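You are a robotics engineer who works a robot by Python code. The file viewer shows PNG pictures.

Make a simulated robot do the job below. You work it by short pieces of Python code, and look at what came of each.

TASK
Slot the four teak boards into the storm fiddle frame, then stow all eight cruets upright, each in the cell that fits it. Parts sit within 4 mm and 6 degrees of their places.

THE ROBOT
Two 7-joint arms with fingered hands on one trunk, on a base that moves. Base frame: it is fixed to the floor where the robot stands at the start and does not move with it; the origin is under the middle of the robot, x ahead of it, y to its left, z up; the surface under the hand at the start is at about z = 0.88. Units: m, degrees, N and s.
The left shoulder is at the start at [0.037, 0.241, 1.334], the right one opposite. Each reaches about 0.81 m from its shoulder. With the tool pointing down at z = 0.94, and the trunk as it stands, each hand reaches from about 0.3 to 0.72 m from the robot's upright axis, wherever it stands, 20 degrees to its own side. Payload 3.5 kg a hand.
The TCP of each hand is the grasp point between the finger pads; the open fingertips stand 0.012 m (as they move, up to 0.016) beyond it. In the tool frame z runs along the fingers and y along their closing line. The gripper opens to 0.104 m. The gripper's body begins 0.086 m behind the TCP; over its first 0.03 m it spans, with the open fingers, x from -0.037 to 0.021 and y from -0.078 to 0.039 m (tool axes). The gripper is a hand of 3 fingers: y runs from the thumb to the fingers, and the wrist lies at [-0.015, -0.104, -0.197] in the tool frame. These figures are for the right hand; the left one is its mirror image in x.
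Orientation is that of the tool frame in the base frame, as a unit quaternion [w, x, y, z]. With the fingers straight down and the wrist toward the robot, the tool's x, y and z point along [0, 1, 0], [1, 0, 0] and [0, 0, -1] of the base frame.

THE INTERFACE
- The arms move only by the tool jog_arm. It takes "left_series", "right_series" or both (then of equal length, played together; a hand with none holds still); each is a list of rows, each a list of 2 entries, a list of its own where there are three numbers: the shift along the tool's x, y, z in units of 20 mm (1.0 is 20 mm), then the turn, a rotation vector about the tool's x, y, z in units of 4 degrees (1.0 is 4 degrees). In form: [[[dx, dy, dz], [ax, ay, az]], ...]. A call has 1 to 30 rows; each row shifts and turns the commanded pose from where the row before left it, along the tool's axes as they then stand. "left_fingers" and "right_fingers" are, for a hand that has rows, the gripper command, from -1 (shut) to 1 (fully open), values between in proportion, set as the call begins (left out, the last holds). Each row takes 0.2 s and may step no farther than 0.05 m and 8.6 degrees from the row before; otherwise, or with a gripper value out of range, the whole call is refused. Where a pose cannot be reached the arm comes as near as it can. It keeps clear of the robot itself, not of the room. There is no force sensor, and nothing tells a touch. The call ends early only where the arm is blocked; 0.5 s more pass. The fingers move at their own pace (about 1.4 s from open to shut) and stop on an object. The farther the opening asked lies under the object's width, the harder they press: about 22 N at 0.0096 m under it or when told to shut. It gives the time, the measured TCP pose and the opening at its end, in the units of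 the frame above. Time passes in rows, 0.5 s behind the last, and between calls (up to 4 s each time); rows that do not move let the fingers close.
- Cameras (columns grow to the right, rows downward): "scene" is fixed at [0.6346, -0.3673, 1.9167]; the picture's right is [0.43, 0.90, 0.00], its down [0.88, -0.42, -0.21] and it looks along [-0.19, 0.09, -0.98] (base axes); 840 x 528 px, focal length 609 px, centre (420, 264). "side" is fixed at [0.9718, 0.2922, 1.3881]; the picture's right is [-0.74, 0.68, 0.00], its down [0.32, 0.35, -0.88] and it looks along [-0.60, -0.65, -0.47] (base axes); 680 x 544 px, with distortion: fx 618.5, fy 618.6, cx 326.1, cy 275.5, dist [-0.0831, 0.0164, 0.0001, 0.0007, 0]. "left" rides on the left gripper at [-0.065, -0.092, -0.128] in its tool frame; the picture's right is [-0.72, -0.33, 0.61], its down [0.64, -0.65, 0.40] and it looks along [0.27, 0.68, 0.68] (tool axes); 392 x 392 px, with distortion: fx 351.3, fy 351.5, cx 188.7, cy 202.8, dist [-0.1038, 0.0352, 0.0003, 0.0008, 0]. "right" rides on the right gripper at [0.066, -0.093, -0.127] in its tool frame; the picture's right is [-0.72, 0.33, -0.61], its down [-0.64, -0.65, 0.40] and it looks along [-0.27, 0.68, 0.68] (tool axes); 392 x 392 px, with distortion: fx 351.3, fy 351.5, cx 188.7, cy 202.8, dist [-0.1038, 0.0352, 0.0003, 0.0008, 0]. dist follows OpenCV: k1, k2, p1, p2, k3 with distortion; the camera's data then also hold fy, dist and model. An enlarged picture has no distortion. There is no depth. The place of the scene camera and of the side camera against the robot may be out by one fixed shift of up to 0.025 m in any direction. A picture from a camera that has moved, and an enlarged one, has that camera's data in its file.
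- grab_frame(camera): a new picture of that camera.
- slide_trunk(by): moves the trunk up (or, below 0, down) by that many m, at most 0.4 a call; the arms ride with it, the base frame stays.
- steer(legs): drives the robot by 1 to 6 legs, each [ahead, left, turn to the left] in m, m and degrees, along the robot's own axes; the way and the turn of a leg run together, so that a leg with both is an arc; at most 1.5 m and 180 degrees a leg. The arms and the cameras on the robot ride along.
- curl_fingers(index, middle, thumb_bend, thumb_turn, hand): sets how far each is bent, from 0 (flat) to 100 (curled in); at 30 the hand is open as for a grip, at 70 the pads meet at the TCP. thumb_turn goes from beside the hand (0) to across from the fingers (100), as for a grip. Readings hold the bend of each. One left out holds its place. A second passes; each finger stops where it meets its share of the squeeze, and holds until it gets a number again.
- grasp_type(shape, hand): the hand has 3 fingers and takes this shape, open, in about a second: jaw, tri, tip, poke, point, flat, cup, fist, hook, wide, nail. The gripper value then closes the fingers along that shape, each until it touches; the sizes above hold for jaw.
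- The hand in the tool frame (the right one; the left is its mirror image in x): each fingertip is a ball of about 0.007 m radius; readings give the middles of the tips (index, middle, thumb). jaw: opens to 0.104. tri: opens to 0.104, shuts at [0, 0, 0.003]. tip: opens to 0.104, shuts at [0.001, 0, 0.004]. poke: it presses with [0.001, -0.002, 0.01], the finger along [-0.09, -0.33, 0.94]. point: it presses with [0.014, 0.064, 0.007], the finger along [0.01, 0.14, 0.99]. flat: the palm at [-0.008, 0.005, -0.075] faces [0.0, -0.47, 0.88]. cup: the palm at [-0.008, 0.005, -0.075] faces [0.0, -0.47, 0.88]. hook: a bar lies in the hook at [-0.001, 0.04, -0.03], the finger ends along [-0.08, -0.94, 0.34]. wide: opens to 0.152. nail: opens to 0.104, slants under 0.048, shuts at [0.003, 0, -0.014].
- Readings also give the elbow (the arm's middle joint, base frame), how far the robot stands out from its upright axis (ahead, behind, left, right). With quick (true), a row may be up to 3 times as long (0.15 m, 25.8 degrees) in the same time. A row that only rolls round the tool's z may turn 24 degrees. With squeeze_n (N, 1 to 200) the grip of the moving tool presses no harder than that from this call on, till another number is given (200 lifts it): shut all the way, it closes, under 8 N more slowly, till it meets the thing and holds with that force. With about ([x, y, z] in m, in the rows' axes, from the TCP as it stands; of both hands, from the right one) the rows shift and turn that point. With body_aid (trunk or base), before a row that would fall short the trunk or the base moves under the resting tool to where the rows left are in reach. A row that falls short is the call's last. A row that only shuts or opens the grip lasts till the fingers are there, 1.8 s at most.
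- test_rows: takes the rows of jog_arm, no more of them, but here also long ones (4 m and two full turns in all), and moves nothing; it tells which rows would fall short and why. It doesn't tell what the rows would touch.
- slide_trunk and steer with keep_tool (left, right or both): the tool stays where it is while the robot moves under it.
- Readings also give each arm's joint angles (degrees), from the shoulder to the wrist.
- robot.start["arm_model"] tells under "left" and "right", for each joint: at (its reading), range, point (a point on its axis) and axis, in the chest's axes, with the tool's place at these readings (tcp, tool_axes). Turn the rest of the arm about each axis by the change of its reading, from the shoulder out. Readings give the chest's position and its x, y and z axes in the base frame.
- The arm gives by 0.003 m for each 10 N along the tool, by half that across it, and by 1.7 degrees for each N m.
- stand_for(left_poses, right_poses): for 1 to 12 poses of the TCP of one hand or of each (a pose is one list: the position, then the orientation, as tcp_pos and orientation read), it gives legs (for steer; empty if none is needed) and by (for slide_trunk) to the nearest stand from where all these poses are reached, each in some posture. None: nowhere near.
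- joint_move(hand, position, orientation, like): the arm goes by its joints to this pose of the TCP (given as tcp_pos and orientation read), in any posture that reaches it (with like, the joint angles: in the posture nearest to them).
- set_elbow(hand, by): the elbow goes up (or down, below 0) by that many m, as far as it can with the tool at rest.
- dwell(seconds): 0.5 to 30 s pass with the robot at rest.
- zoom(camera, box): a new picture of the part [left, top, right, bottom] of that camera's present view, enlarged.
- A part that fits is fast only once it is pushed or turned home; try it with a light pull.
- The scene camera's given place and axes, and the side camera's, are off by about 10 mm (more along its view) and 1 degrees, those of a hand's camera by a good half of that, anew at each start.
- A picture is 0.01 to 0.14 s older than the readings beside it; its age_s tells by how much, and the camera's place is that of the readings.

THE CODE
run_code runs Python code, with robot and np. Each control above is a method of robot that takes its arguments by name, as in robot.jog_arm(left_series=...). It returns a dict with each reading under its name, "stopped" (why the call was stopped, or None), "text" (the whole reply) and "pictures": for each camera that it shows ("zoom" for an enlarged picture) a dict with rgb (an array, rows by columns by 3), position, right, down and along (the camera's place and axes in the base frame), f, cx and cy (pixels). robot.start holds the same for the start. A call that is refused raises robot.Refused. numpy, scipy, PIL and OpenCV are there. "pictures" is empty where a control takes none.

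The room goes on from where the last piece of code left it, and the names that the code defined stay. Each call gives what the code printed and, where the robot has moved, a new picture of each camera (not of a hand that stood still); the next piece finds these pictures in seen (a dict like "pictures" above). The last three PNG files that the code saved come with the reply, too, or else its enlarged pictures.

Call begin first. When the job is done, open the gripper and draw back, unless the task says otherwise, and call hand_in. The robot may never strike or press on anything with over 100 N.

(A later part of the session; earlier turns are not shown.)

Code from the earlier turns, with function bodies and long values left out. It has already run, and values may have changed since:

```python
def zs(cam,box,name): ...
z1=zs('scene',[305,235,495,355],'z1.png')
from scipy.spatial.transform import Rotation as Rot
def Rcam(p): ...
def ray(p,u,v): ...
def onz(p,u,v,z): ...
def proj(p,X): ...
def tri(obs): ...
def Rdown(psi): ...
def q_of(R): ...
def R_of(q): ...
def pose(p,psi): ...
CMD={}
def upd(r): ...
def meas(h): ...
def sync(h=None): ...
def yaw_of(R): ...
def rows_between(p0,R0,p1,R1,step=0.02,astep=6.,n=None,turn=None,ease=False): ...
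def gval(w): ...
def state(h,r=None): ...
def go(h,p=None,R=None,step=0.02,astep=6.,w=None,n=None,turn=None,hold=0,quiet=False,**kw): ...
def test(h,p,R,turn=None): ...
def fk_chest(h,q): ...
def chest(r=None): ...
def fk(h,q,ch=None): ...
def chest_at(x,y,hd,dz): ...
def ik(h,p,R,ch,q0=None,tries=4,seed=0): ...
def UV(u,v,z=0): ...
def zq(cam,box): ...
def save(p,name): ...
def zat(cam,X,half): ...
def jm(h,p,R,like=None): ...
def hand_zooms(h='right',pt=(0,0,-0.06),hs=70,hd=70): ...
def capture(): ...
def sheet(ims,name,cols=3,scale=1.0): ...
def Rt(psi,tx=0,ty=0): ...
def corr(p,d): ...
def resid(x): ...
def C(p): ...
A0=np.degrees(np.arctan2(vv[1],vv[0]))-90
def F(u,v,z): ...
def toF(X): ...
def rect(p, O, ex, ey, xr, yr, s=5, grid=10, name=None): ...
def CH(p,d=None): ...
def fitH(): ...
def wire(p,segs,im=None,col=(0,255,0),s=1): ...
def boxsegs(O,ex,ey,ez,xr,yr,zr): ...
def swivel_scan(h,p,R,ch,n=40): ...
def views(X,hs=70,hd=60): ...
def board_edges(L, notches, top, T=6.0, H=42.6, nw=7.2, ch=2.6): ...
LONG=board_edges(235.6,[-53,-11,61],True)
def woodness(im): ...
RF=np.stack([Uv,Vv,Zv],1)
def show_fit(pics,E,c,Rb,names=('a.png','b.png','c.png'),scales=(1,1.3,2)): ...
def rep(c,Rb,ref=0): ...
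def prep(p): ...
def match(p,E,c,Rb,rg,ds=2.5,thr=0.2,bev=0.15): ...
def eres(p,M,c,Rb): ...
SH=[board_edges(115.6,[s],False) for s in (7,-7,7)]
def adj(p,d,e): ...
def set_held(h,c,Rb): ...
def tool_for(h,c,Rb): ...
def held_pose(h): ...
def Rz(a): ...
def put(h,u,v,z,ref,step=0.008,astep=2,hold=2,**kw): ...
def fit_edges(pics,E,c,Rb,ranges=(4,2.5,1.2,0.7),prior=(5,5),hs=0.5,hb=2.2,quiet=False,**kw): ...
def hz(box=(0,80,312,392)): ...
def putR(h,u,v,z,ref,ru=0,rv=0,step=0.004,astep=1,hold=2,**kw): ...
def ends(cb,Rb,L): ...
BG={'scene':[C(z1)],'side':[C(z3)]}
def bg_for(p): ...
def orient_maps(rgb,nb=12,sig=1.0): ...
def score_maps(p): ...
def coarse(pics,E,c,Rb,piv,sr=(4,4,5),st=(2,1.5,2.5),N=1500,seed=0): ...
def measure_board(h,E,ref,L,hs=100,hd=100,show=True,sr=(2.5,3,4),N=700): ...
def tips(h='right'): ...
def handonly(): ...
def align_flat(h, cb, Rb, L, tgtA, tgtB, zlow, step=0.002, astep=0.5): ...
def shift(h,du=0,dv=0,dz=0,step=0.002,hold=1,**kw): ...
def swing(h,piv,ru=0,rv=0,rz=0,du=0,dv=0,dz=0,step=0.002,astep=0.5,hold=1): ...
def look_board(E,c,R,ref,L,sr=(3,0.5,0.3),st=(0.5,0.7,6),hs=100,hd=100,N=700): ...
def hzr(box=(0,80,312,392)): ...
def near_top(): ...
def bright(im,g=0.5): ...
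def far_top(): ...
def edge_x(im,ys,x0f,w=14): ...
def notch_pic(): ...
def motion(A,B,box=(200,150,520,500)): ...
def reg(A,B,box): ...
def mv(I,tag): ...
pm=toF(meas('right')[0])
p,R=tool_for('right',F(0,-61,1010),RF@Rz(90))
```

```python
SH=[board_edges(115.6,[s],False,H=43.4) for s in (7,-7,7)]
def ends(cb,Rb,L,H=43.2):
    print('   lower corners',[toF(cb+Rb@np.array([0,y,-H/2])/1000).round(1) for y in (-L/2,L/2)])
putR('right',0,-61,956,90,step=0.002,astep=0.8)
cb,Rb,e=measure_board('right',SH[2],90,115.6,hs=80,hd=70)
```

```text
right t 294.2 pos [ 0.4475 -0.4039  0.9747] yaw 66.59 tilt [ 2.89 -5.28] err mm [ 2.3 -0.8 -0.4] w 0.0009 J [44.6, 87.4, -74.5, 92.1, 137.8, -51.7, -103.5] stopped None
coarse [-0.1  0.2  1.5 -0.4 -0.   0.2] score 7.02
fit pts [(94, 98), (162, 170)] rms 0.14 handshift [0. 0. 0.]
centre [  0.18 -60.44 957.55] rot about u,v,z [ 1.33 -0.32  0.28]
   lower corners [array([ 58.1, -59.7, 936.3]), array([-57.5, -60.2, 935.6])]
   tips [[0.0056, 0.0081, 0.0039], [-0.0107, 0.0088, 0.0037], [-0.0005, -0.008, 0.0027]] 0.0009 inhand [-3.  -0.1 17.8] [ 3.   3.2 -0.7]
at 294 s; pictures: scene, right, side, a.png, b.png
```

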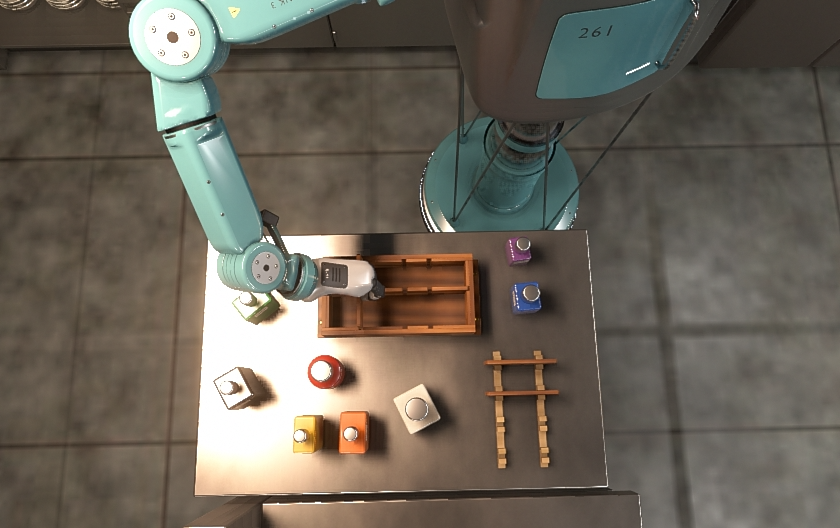

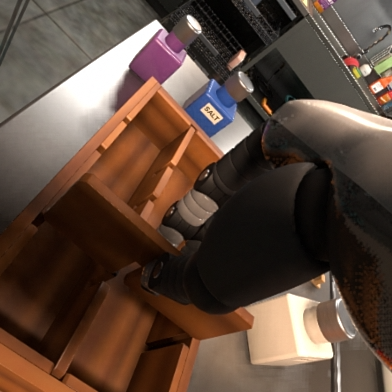

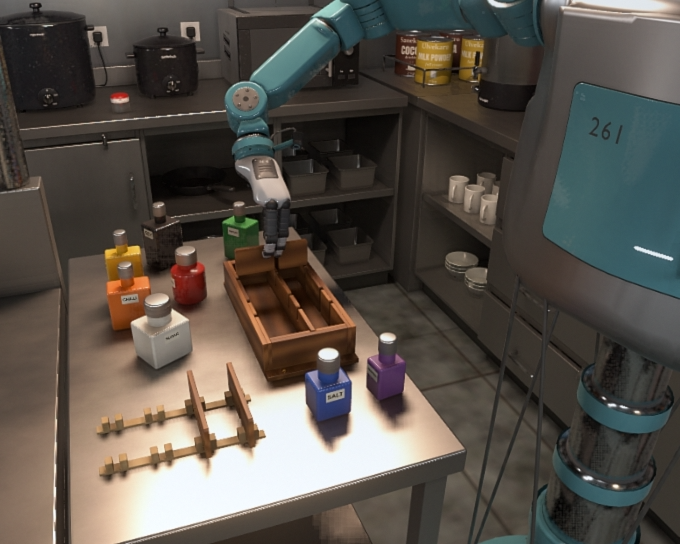

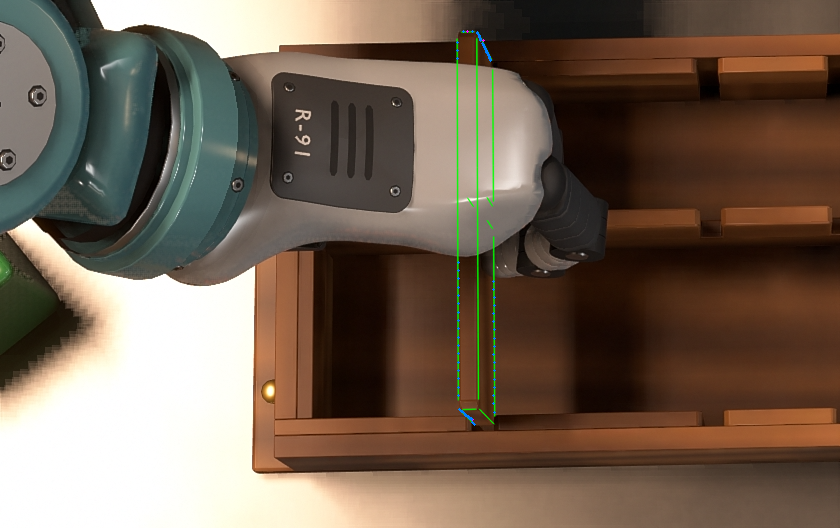

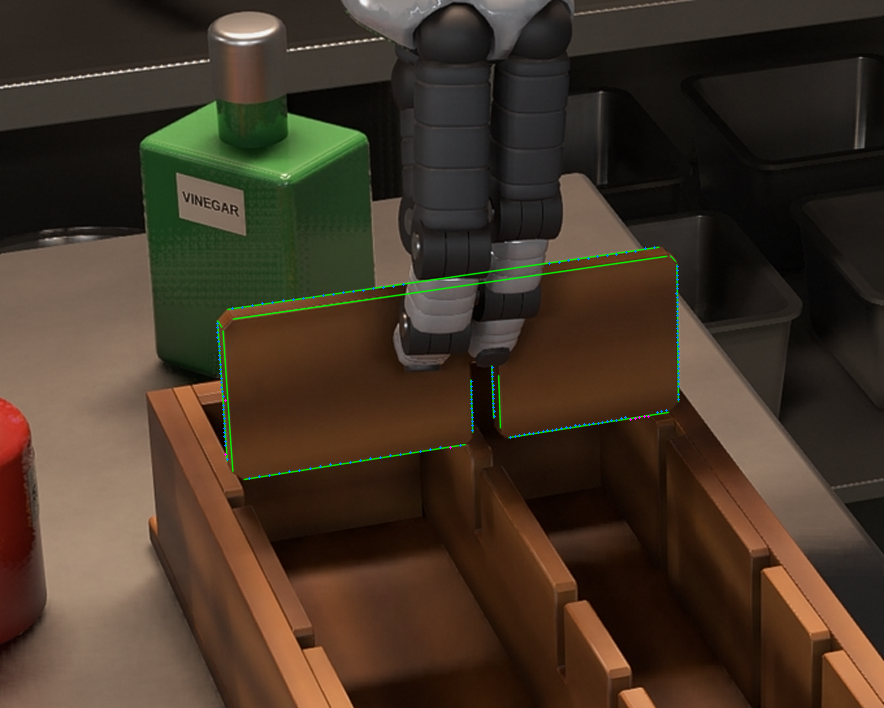

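```python
putR('right',0,-61.2,952.5,90,ru=0.6,step=0.002,astep=0.8)
cb,Rb,e=measure_board('right',SH[2],90,115.6,hs=80,hd=70,show=False,sr=(1.5,1.5,1.5))
bot=toF(cb+Rb@np.array([0,0,-0.0217]));print(bot)
if abs(bot[0])<1.2 and abs(bot[1]+61)<1.2:
    shift('right',-bot[0],-61-bot[1],-1,step=0.002,hold=0);shift('right',0,0,-7,step=0.002);state('right')
    cb,Rb,e=measure_board('right',SH[2],90,115.6,hs=80,hd=70,sr=(1.5,1.5,1.5))
```

```text
right t 295.3 pos [ 0.4474 -0.4042  0.9706] yaw 66.65 tilt [ 2.15 -4.31] err mm [ 2.5 -0.7  0.6] w 0.0015 J [44.6, 86.8, -74.5, 91.7, 136.1, -51.7, -102.2] stopped None
coarse [-0.4 -0.8  0.2 -1.1 -0.2  0.1] score 7.00
fit pts [(88, 91), (159, 171)] rms 0.12 handshift [0. 0. 0.]
centre [ -0.23 -61.9  952.9 ] rot about u,v,z [ 0.78 -0.49  0.2 ]
   lower corners [array([ 57.8, -61.4, 931.8]), array([-57.8, -61.8, 930.8])]
   tips [[0.0056, 0.0081, 0.0039], [-0.0107, 0.0088, 0.0037], [-0.0005, -0.008, 0.0027]] 0.0015 inhand [-2.8 -0.8 17.3] [ 2.8  2.7 -0.9]
[ -0.0413 -61.608  931.2042]
right t 296.8 pos [ 0.448  -0.4037  0.962 ] yaw 66.54 tilt [ 2.15 -4.31] err mm [ 2.8 -0.7 -0. ] w 0.0014 J [44.0, 85.9, -74.9, 90.8, 136.4, -51.1, -103.1] stopped None
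coarse [-0.5  0.3 -0.5 -0.9 -0.1 -0.2] score 6.55
fit pts [(87, 90), (158, 166)] rms 0.12 handshift [0. 0. 0.]
centre [ -0.55 -61.09 944.43] rot about u,v,z [ 0.27 -0.86 -0.44]
   lower corners [array([ 57.6, -61.4, 923.7]), array([-58. , -60.5, 922. ])]
   tips [[0.0056, 0.0081, 0.0039], [-0.0109, 0.0075, 0.0045], [-0.0005, -0.008, 0.0027]] 0.0014 inhand [-2.4 -0.6 17.8] [ 3.4  2.3 -0.3]
at 297 s; pictures: scene, right, side, a.png, b.png
```

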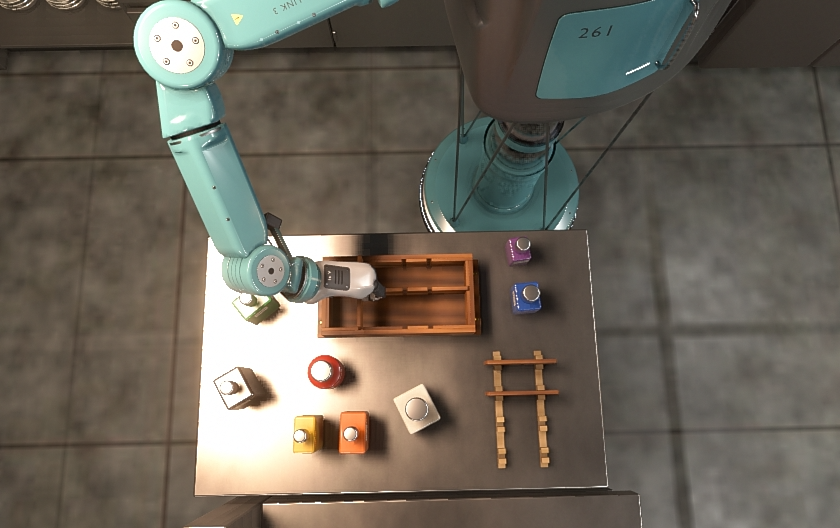

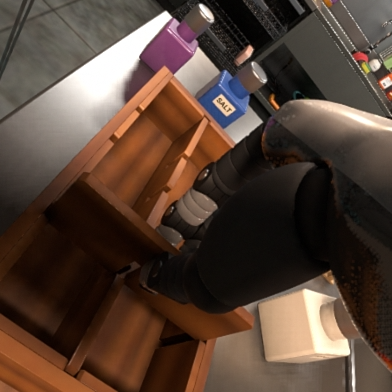

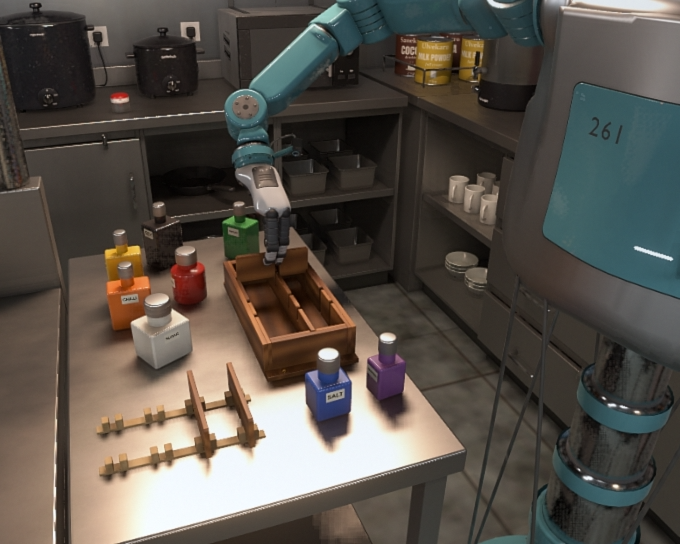

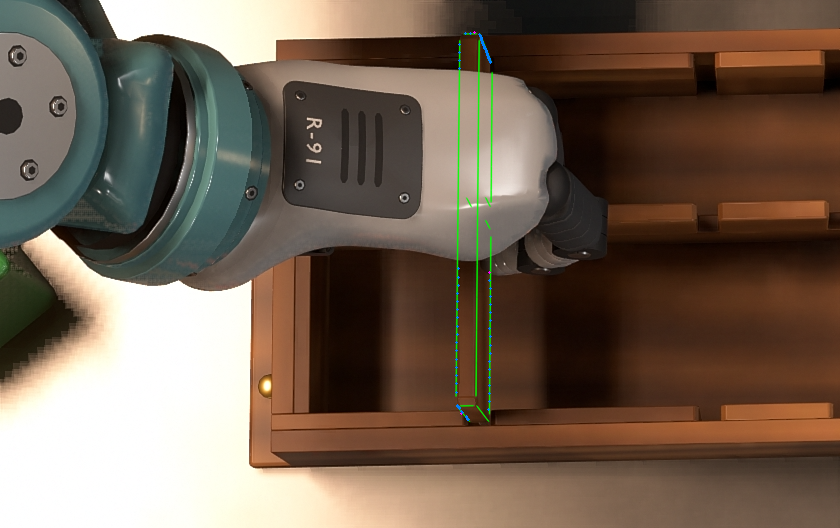

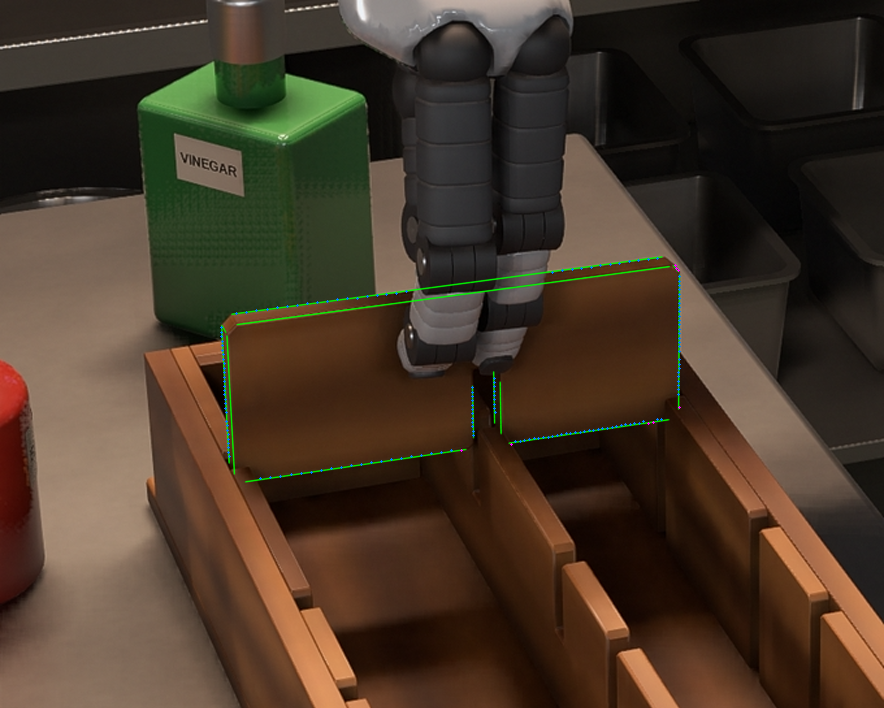

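```python
def sink(h,E,ref,L,steps,ax=1):
    for dz in steps:
        zc=toF(held_pose(h)[0])[2]
        shift(h,0,0,-dz,step=0.0025)
        cb,Rb,e=measure_board(h,E,ref,L,hs=80,hd=70,sr=(1.5,1.5,0.7))
        if abs(e[ax])>2.2 or toF(cb)[2]>zc-dz+2.5: print('CHECK');return False
    return True
shift('right',0.4,0,0,hold=0)
ok=sink('right',SH[2],90,115.6,(6,6,6))
if ok:
    go('right',w=0.02,hold=4,quiet=True)
    shift('right',0,0,50,step=0.01)
    cb,Rb=look_board(SH[2],F(0,-61,910),RF@Rz(90),90,115.6,sr=(0.5,1.5,0.3),st=(0.5,0.5,5),hs=80,hd=70)
```

```text
coarse [-0.5 -0.4  0.8  0.1  0.4  0.2] score 5.32
fit pts [(82, 86), (137, 156)] rms 0.13 handshift [0. 0. 0.]
centre [ -0.48 -61.25 938.8 ] rot about u,v,z [ 0.59 -0.61 -0.45]
   lower corners [array([ 57.5, -61.5, 917.8]), array([-58. , -60.6, 916.6])]
   tips [[0.0056, 0.0081, 0.0039], [-0.0109, 0.0075, 0.0045], [-0.0005, -0.008, 0.0027]] 0.0014 inhand [-2.1 -0.8 17.4] [ 3.1  2.6 -0.3]
coarse [-0.2 -0.9 -1.5 -2.8 -0.9  0.6] score 4.23
fit pts [(70, 81), (87, 100)] rms 0.16 handshift [0. 0. 0.]
centre [ -1.21 -63.17 930.19] rot about u,v,z [-3.01 -1.57  0.02]
   lower corners [array([ 57.2, -64.2, 910.2]), array([-58.4, -64.4, 907. ])]
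   tips [[0.0056, 0.0081, 0.0039], [-0.0109, 0.0075, 0.0045], [-0.0005, -0.008, 0.0027]] 0.0014 inhand [-1.2 -2.8 19.8] [ 6.6  1.6 -0.9]
coarse [ 0.9  0.1  2.4  0.7  0.3 -0. ] score 4.02
fit pts [(61, 78), (75, 84)] rms 0.15 handshift [0. 0. 0.]
centre [ -0.74 -62.45 927.14] rot about u,v,z [-2.9  -0.77 -0.69]
   lower corners [array([ 57.3, -64.2, 906.4]), array([-58.2, -62.9, 904.8])]
   tips [[0.0056, 0.0081, 0.0039], [-0.0109, 0.0075, 0.0045], [-0.0005, -0.008, 0.0027]] 0.0014 inhand [-1.9 -1.9 16.9] [ 6.5  2.4 -0.2]
CHECK
at 300 s; pictures: scene, right, side, a.png, b.png
```

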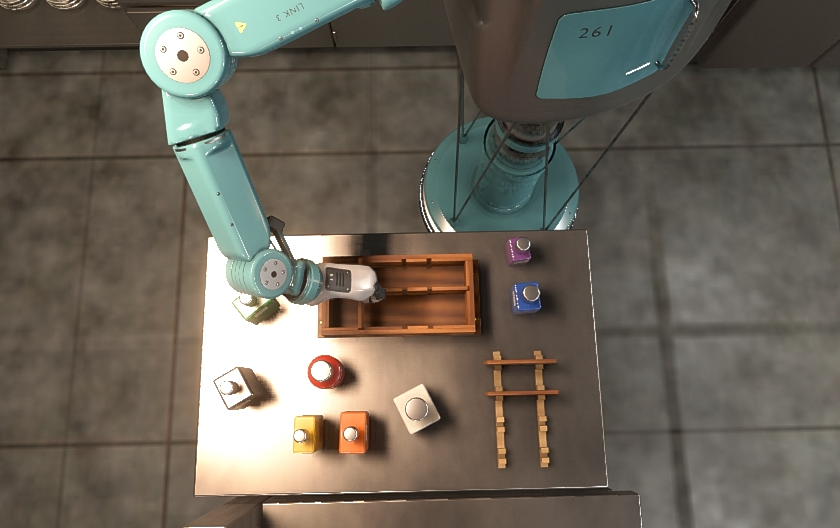

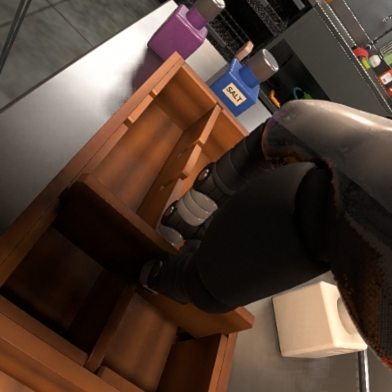

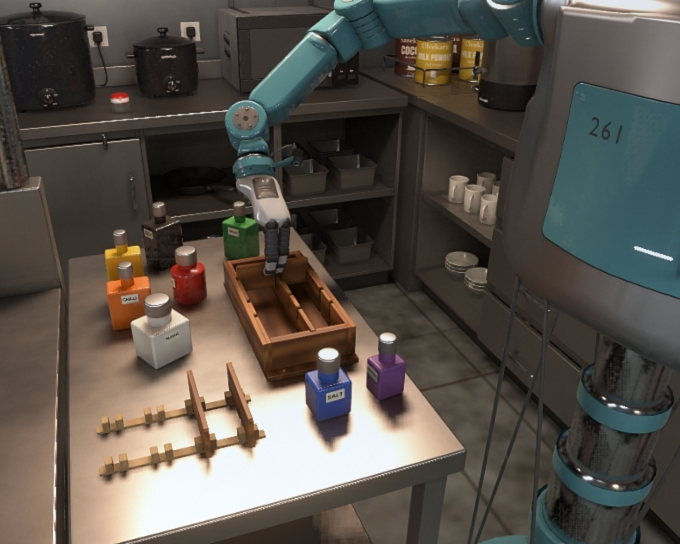

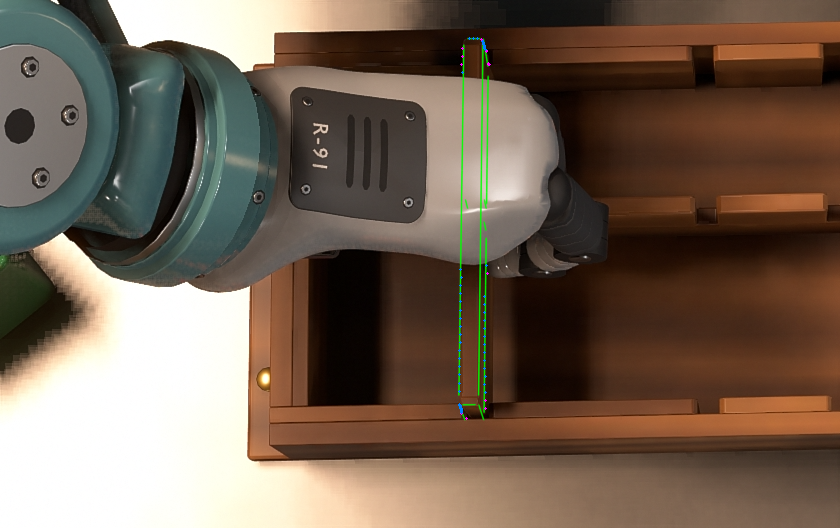

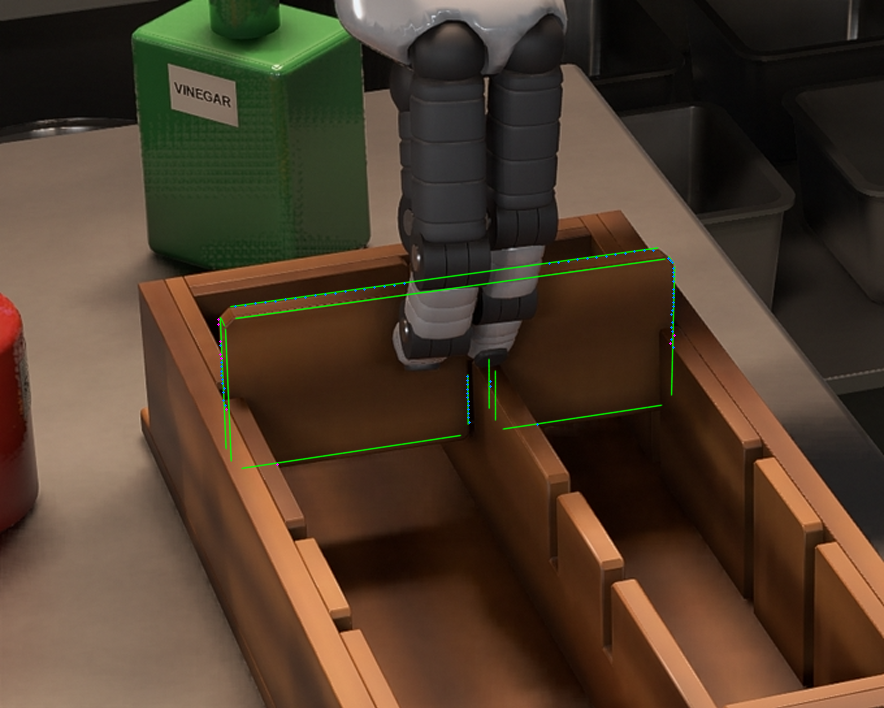

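```python
go('right',w=0.02,hold=4,quiet=True)
shift('right',0,0,60,step=0.01)
go('right',F(60,60,1030),A0+45,step=0.02,quiet=True)
go('right',F(115.2-1,201,1010),A0,step=0.02,w=0.024)
b=C(zat('side',F(0,-30,915),70));save(b,'a.png')
```

```text
right t 307.7 pos [ 0.6598 -0.2078  1.0111] yaw -23.00 tilt [0.1  0.06] err mm [ 3.4 -0.5  1.1] w 0.0221 J [59.0, 42.5, -72.0, 108.2, 29.4, -81.9, 76.2] stopped None
at 308 s; pictures: scene, right, side, a.png
```

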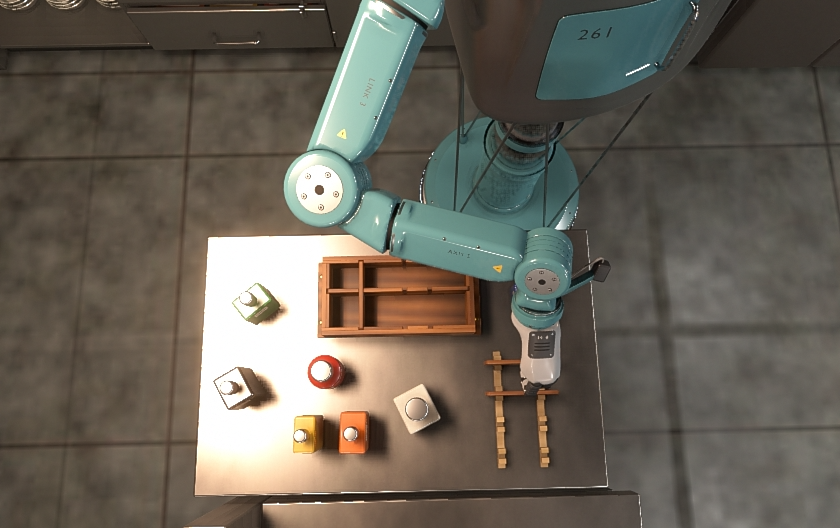

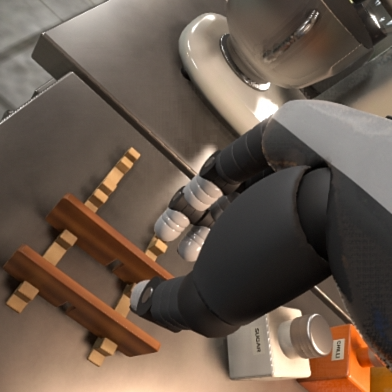

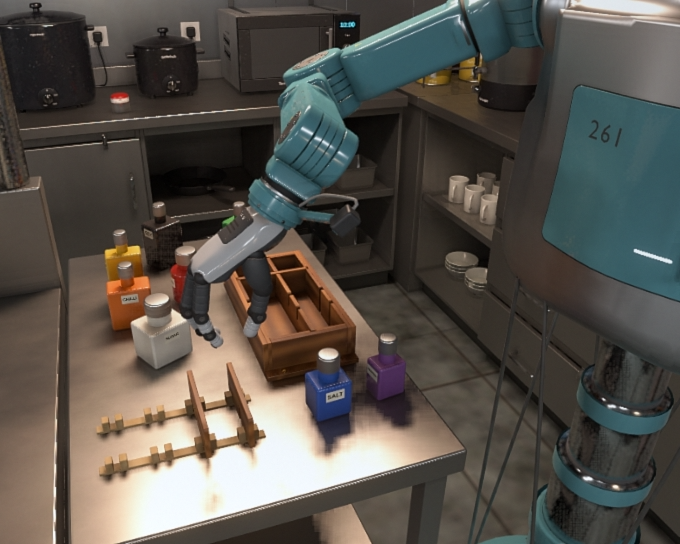

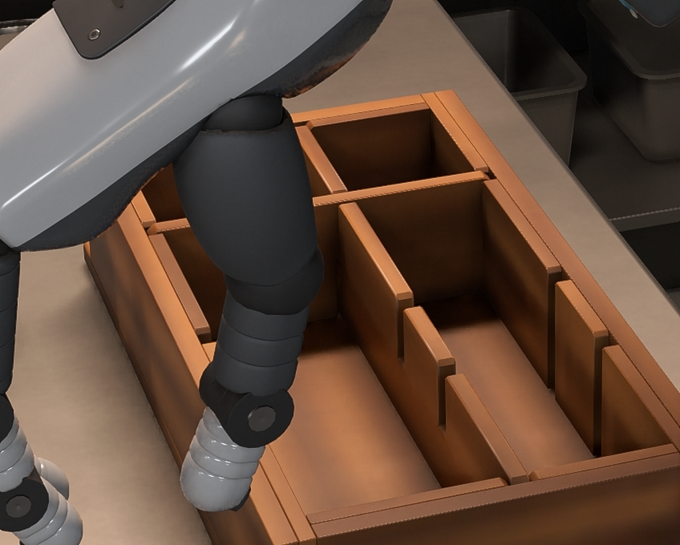

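```python
CMD['right']=(CMD['right'][0]+np.array([0.0024,-0.0007,0]),CMD['right'][1])
go('right',F(115.2,201,945),A0,step=0.012,hold=1,w=0.018)
b=C(zat('side',F(135,200,930),50));save(b,'c.png')
go('right',F(115.2,201,921),A0,step=0.006,hold=1)
go('right',w=0.011,hold=2,quiet=True)
go('right',w=0.0,hold=7,squeeze_n=8);tips()
go('right',F(115.2,201,940),A0,step=0.005,quiet=True)
go('right',F(115.2,201,985),A0,step=0.012,hold=1);tips()
set_held('right',F(115.2,200.2,904+64),RF)
cb,Rb,e=measure_board('right',SH[0],0,115.6,hs=70,hd=70)
```

```text
right t 309.3 pos [ 0.6593 -0.2077  0.9439] yaw -23.10 tilt [ 0.16 -0.03] err mm [ 2.  -0.  -1.1] w 0.0197 J [52.7, 40.0, -74.2, 101.0, 22.4, -74.4, 77.9] stopped None
right t 310.5 pos [ 0.6579 -0.2067  0.9223] yaw -22.91 tilt [0.1  0.06] err mm [0.6 1.  1.3] w 0.0197 J [51.2, 38.9, -75.9, 97.6, 20.2, -71.0, 79.2] stopped None
right t 314.4 pos [ 0.6578 -0.2067  0.9224] yaw -22.91 tilt [0.1  0.06] err mm [0.5 1.  1.4] w 0.002 J [51.2, 38.9, -75.9, 97.6, 20.2, -71.0, 79.2] stopped None
   tips [[0.0063, 0.0067, 0.0041], [-0.011, 0.0076, 0.005], [-0.0007, -0.0092, 0.0032]] 0.002 [70.0, 70.0, 69.0, 100.0]
right t 316.8 pos [ 0.6568 -0.2079  0.9851] yaw -22.91 tilt [0.1  0.06] err mm [-0.5 -0.2  0.1] w 0.0019 J [56.2, 41.7, -73.2, 105.6, 26.3, -78.8, 77.1] stopped None
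   tips [[0.0063, 0.0067, 0.0041], [-0.011, 0.0076, 0.005], [-0.0007, -0.0092, 0.0032]] 0.0019 [70.0, 70.0, 69.0, 100.0]
coarse [ 0.3  0.   0.4  0.4  1.6 -0.7] score 6.29
fit pts [(95, 95), (115, 115)] rms 0.07 handshift [0. 0. 0.]
centre [115.11 200.35 968.17] rot about u,v,z [ 0.69  1.15 -0.7 ]
   lower corners [array([114. , 142.8, 945.9]), array([115.4, 258.4, 947.3])]
   tips [[0.0063, 0.0067, 0.0041], [-0.011, 0.0076, 0.005], [-0.0007, -0.0092, 0.0032]] 0.0019 inhand [-0.6 -0.1 16.8] [1.2 0.7 0.7]
at 317 s; pictures: scene, right, side, c.png, a.png, b.png
```

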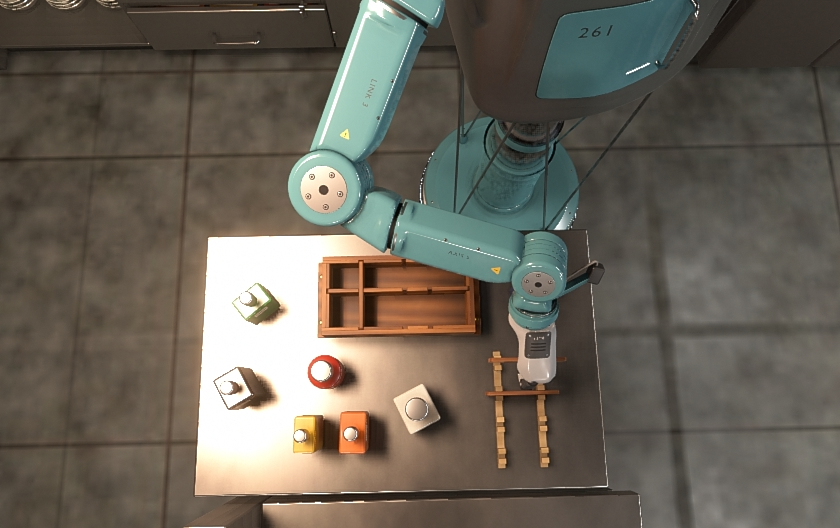

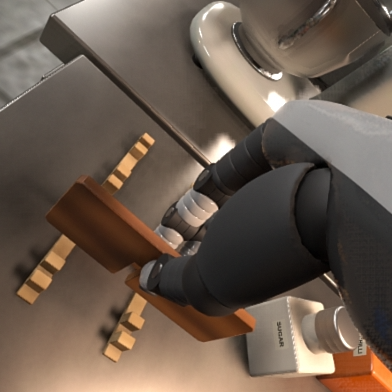

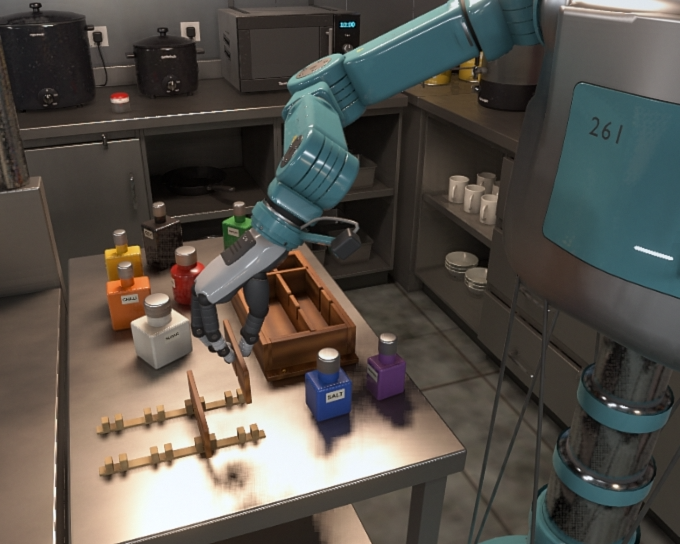

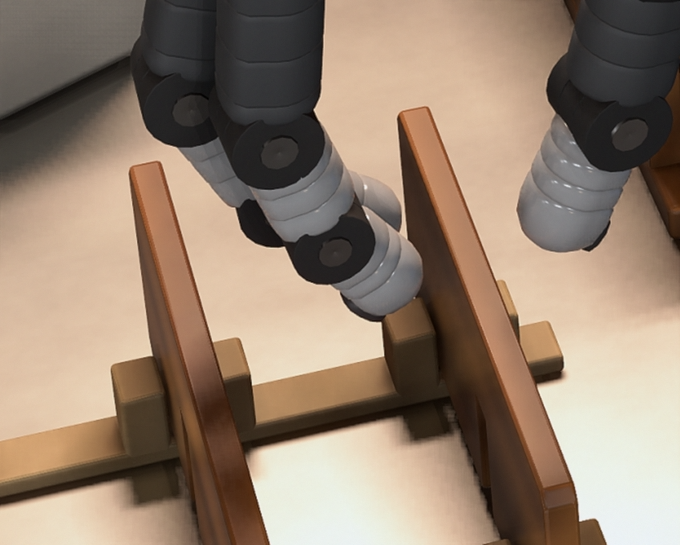

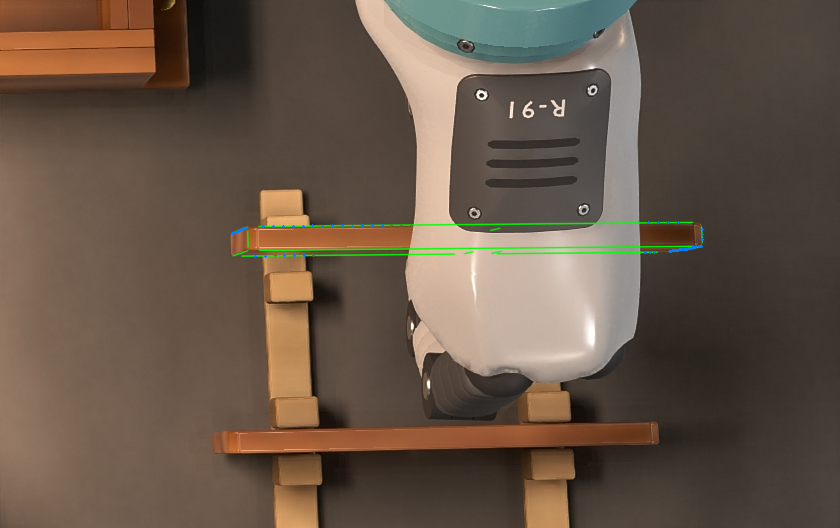

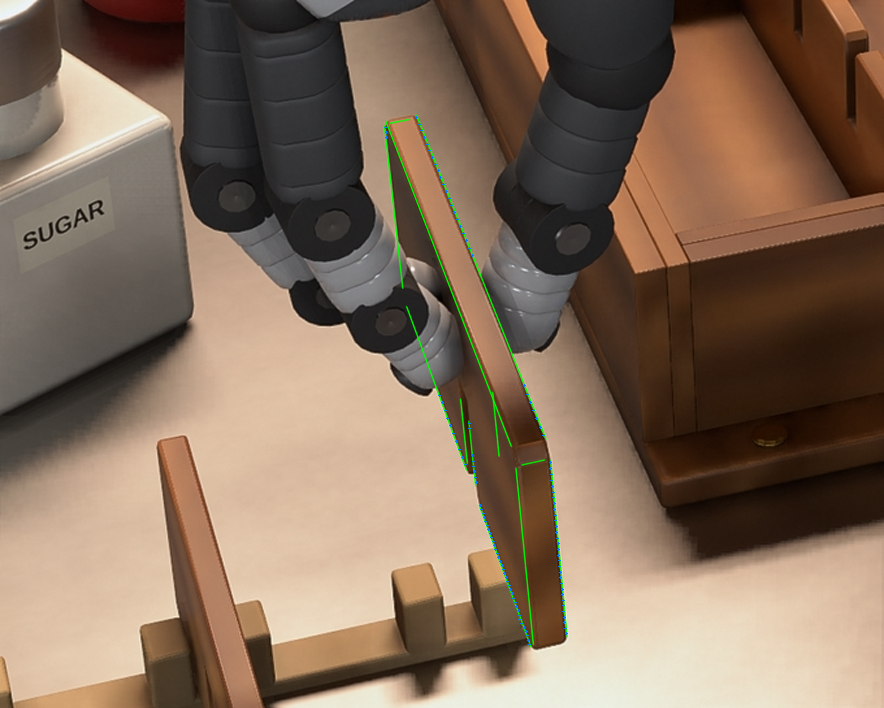

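```python
go('right',F(115,195,1035),A0,step=0.015,quiet=True)
go('right',F(40,80,1040),A0+45,step=0.02,astep=5,quiet=True)
p,R=tool_for('right',F(0,53,1005),RF@Rz(90));go('right',p,R,step=0.02,astep=5,quiet=True)
putR('right',0,53,962,90,step=0.01)
cb,Rb,e=measure_board('right',SH[0],90,115.6,hs=80,hd=70,show=False)
putR('right',0,53,955,90,step=0.002,astep=0.8)
cb,Rb,e=measure_board('right',SH[0],90,115.6,hs=80,hd=70,sr=(1.5,1.5,1.5))
```

```text
right t 324.0 pos [ 0.4936 -0.2973  0.9816] yaw 67.41 tilt [ 1.01 -1.37] err mm [1.  1.6 2.8] w 0.0023 J [50.5, 77.7, -74.1, 105.4, 112.8, -46.8, -70.1] stopped None
coarse [ 0.2  0.3  0.2  0.1 -1.6 -2.2] score 6.86
fit pts [(83, 86), (136, 165)] rms 0.14 handshift [0. 0. 0.]
centre [  0.58  53.05 962.23] rot about u,v,z [ 0.81 -1.85 -1.9 ]
   lower corners [array([ 59. ,  51.4, 942.5]), array([-56.5,  55.3, 938.8])]
   tips [[0.0057, 0.008, 0.0036], [-0.0103, 0.0072, 0.0031], [-0.0007, -0.0092, 0.0032]] 0.0023 inhand [-1.2 -0.  16.6] [ 0.4 -1.2  2.6]
right t 325.3 pos [ 0.4929 -0.2995  0.9727] yaw 69.38 tilt [0.75 0.91] err mm [ 0.3 -0.7  1.1] w 0.0023 J [50.9, 75.3, -74.1, 102.4, 113.0, -50.5, -71.1] stopped None
coarse [ 0.6 -0.2  0.4  0.4  0.6 -0. ] score 5.93
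fit pts [(79, 88), (157, 168)] rms 0.16 handshift [0. 0. 0.]
centre [  0.51  52.6  955.16] rot about u,v,z [0.96 0.11 0.1 ]
   lower corners [array([ 58.3,  53.1, 933.4]), array([-57.3,  52.9, 933.7])]
   tips [[0.0057, 0.008, 0.0036], [-0.0103, 0.0072, 0.0031], [-0.0007, -0.0092, 0.0032]] 0.0023 inhand [-1.7 -0.5 16.4] [-0.6 -1.1  2.5]
at 325 s; pictures: scene, right, side, a.png, b.png
```

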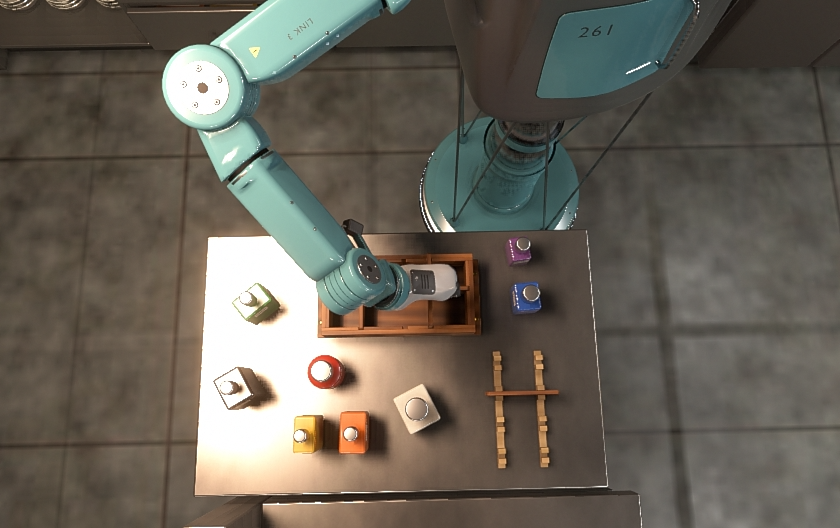

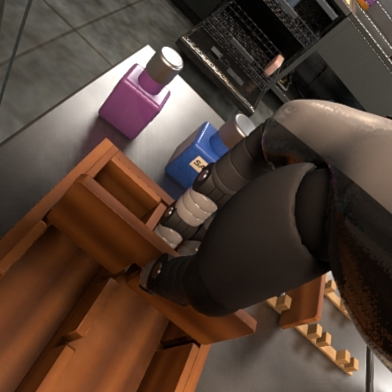

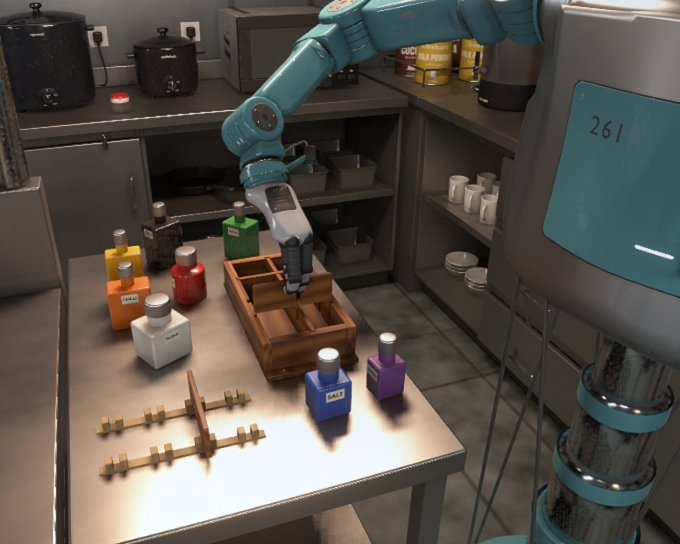

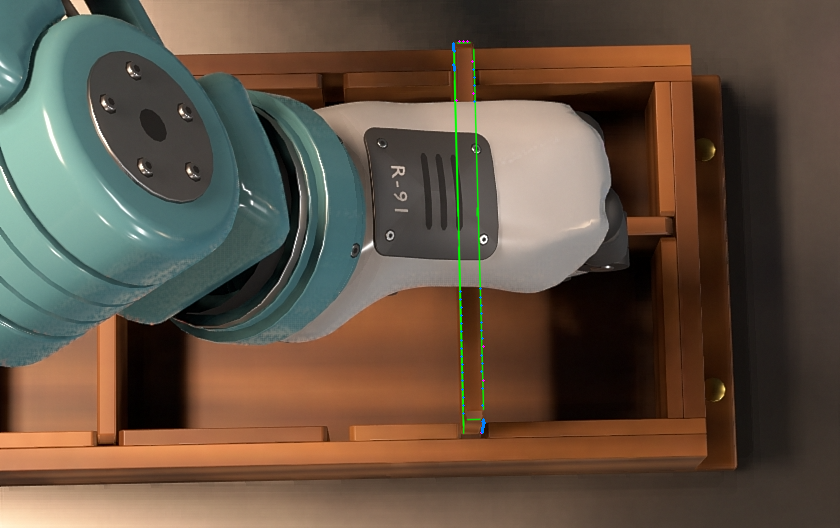

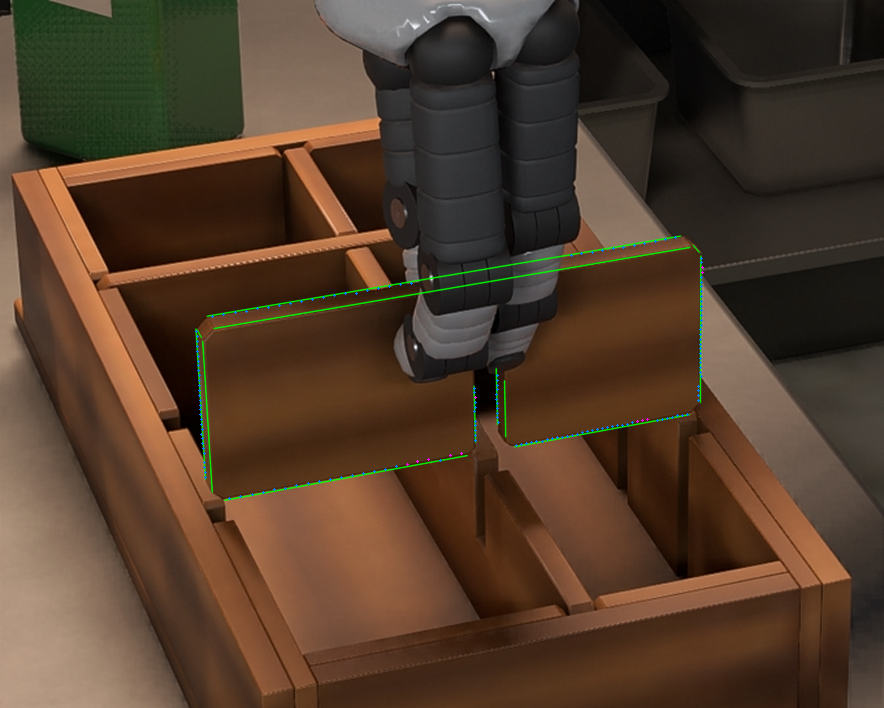

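```python
shift('right',-0.6,0.1,-3,step=0.002,hold=0)
shift('right',0,0,-8,step=0.002)
cb,Rb,e=measure_board('right',SH[0],90,115.6,hs=80,hd=70,sr=(1,1.5,0.7),show=False)
if abs(e[1])<2 and toF(cb)[2]<946:
    shift('right',0,0,-8,step=0.0025)
    cb,Rb,e=measure_board('right',SH[0],90,115.6,hs=80,hd=70,sr=(1,1.5,0.7))
state('right')
```

```text
coarse [-0.2  0.8  0.  -0.7  0.4 -0.4] score 6.03
fit pts [(62, 72), (148, 161)] rms 0.15 handshift [0. 0. 0.]
centre [ -0.47  53.22 944.01] rot about u,v,z [ 1.12  0.26 -0.39]
   lower corners [array([ 57.2,  53.3, 922.1]), array([-58.4,  54. , 922.7])]
   tips [[0.0057, 0.008, 0.0036], [-0.0103, 0.0072, 0.0031], [-0.0007, -0.0092, 0.0032]] 0.0023 inhand [-1.4  0.1 16.6] [-0.8 -0.9  3. ]
coarse [-0.1  0.2  0.3 -0.6  0.2  0.1] score 5.13
fit pts [(85, 93), (138, 147)] rms 0.16 handshift [0. 0. 0.]
centre [ -0.55  52.78 936.03] rot about u,v,z [ 0.3  -0.05  0.1 ]
   lower corners [array([ 57.3,  53. , 914.5]), array([-58.3,  52.8, 914.4])]
   tips [[0.0057, 0.008, 0.0036], [-0.0103, 0.0072, 0.0031], [-0.0007, -0.0092, 0.0032]] 0.0023 inhand [-1.3 -0.4 16.6] [ 0.1 -1.2  2.5]
right t 328.4 pos [ 0.4923 -0.2992  0.9537] yaw 69.38 tilt [0.75 0.91] err mm [ 0.2 -0.8  1.1] w 0.0023 J [49.0, 73.8, -74.6, 100.4, 112.9, -48.7, -73.1] stopped None
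at 328 s; pictures: scene, right, side, a.png, b.png
```

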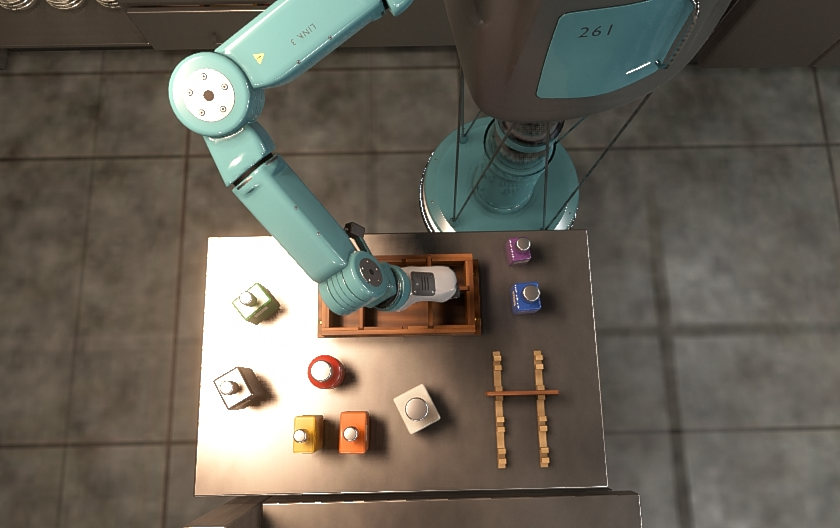

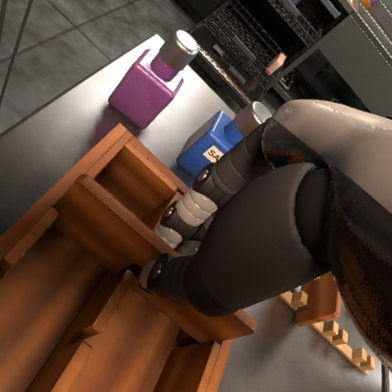

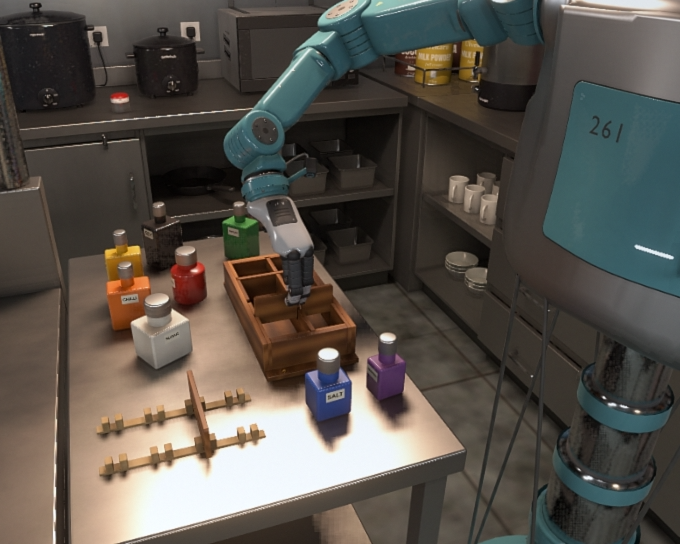

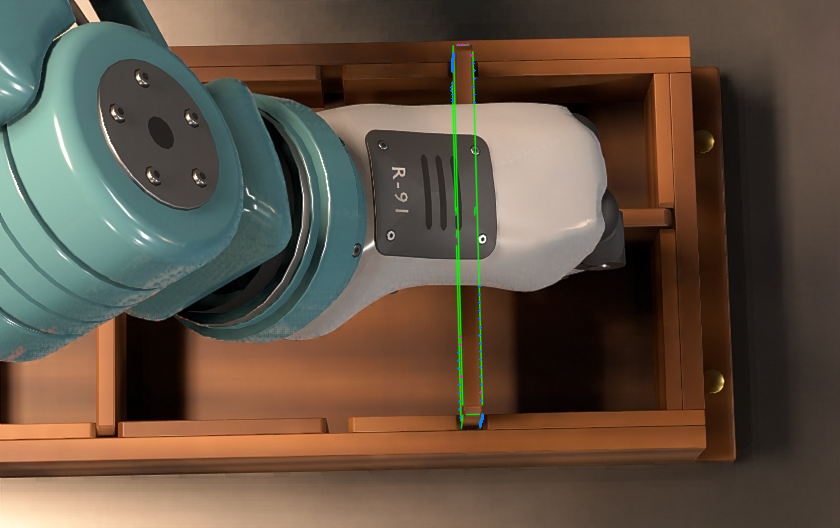

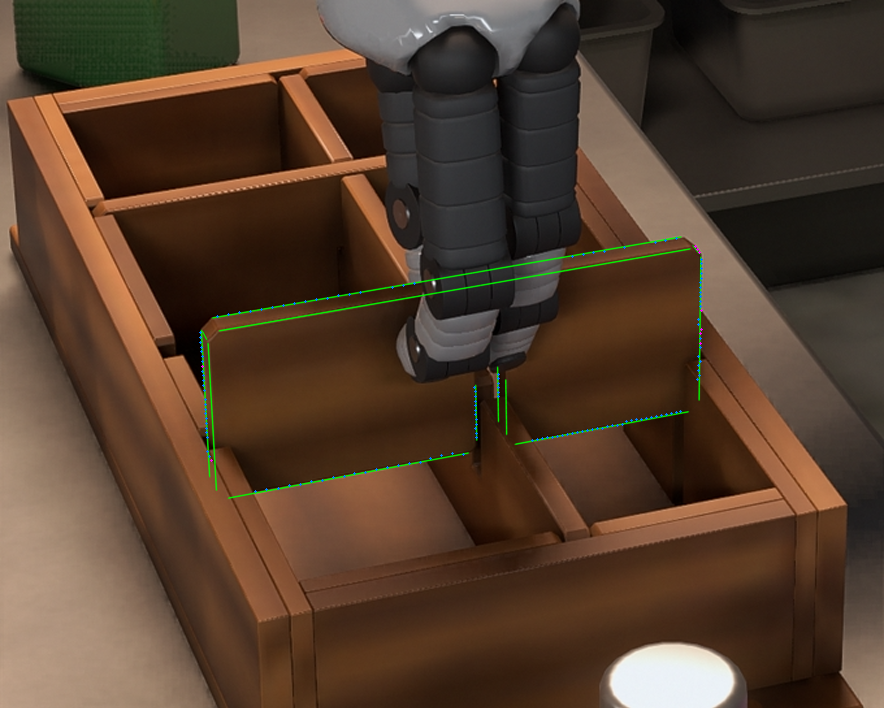

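```python
shift('right',0.2,0,-9,step=0.0025);state('right')
go('right',w=0.02,hold=4,quiet=True)
shift('right',0,0,60,step=0.01)
go('right',F(80,120,1040),A0+45,step=0.02,quiet=True)
go('right',F(165.2,201,1030),A0,step=0.02,w=0.022)
a=C(zat('scene',F(0,0,915),95));save(a,'a.png')
for (x_,y_,hd,dz) in [(0.198,0.078,-10,0),(0.198,0.078,-30,0),(0.198,0.078,-45,0),(0.198,0.078,-45,-0.1),(0.24,0.15,-30,0),(0.24,0.15,-40,-0.08)]:
    ch=chest_at(x_,y_,hd,dz);print(x_,y_,hd,dz)
    for p_,ps_ in ((F(165,201,921),A0),(F(0,11,1000),A0-90),(F(0,11,943),A0-90)):
        q,e,m=ik('right',p_,Rdown(ps_),ch,q0=np.array([60,40,-80,100,30,-80,120.]),tries=2);print('   ',q.round(0),'e %.1f m %.0f'%(e,m))
```

```text
right t 329.7 pos [ 0.4921 -0.2981  0.9444] yaw 69.38 tilt [0.75 0.91] err mm [-0.2  0.4  0.8] w 0.0023 J [48.1, 72.9, -74.8, 99.2, 112.9, -48.0, -74.1] stopped None
right t 337.5 pos [ 0.7037 -0.2272  1.0312] yaw -23.41 tilt [0.29 0.19] err mm [ 0.4 -0.   1.2] w 0.0202 J [64.5, 39.7, -71.8, 97.4, 34.6, -78.1, 70.2] stopped None
0.198 0.078 -10 0
    [ 63.  36. -87.  86.  28. -62.  80.] e 0.0 m 53
    [  89.   56. -114.  118.   67. -104.  169.] e 0.1 m 3
    [  10.  -12.   13.  112.  -54. -107.   70.] e 0.0 m 8
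0.198 0.078 -30 0
    [ 67.   5. -90.  56.  36. -52.  63.] e 0.0 m 28
    [  84.   28. -105.   97.   64. -106.  155.] e 0.0 m 9
    [  78.   26. -107.   91.   59. -101.  155.] e 0.0 m 14
0.198 0.078 -45 0
    [ 66. -23. -90.  22.  47. -39.  40.] e 12.3 m 0
    [  87.    6. -110.   79.   66.  -99.  144.] e 0.0 m 16
    [  75.    6. -103.   72.   53. -100.  140.] e 0.0 m 15
0.198 0.078 -45 -0.1
    [ 80. -13. -90.  50.  48. -57.  52.] e 0.0 m 10
    [ 105.    9. -109.   90.   79. -104.  147.] e 0.0 m 11
    [  94.    9. -105.   88.   68. -106.  147.] e 0.0 m 9
0.24 0.15 -30 0
    [ 68.  19. -91.  68.  37. -50.  61.] e 0.0 m 42
    [  93.   39. -117.  102.   65.  -95.  150.] e 0.0 m 20
    [  79.   39. -108.   96.   55.  -96.  148.] e 0.0 m 19
0.24 0.15 -40 -0.08
    [ 77.   9. -88.  68.  45. -57.  54.] e 0.0 m 32
    [ 109.   26. -119.  100.   77.  -95.  145.] e 0.0 m 20
    [ 100.   25. -119.   96.   70.  -93.  147.] e 0.0 m 22
at 337 s; pictures: scene, right, side, a.png
```

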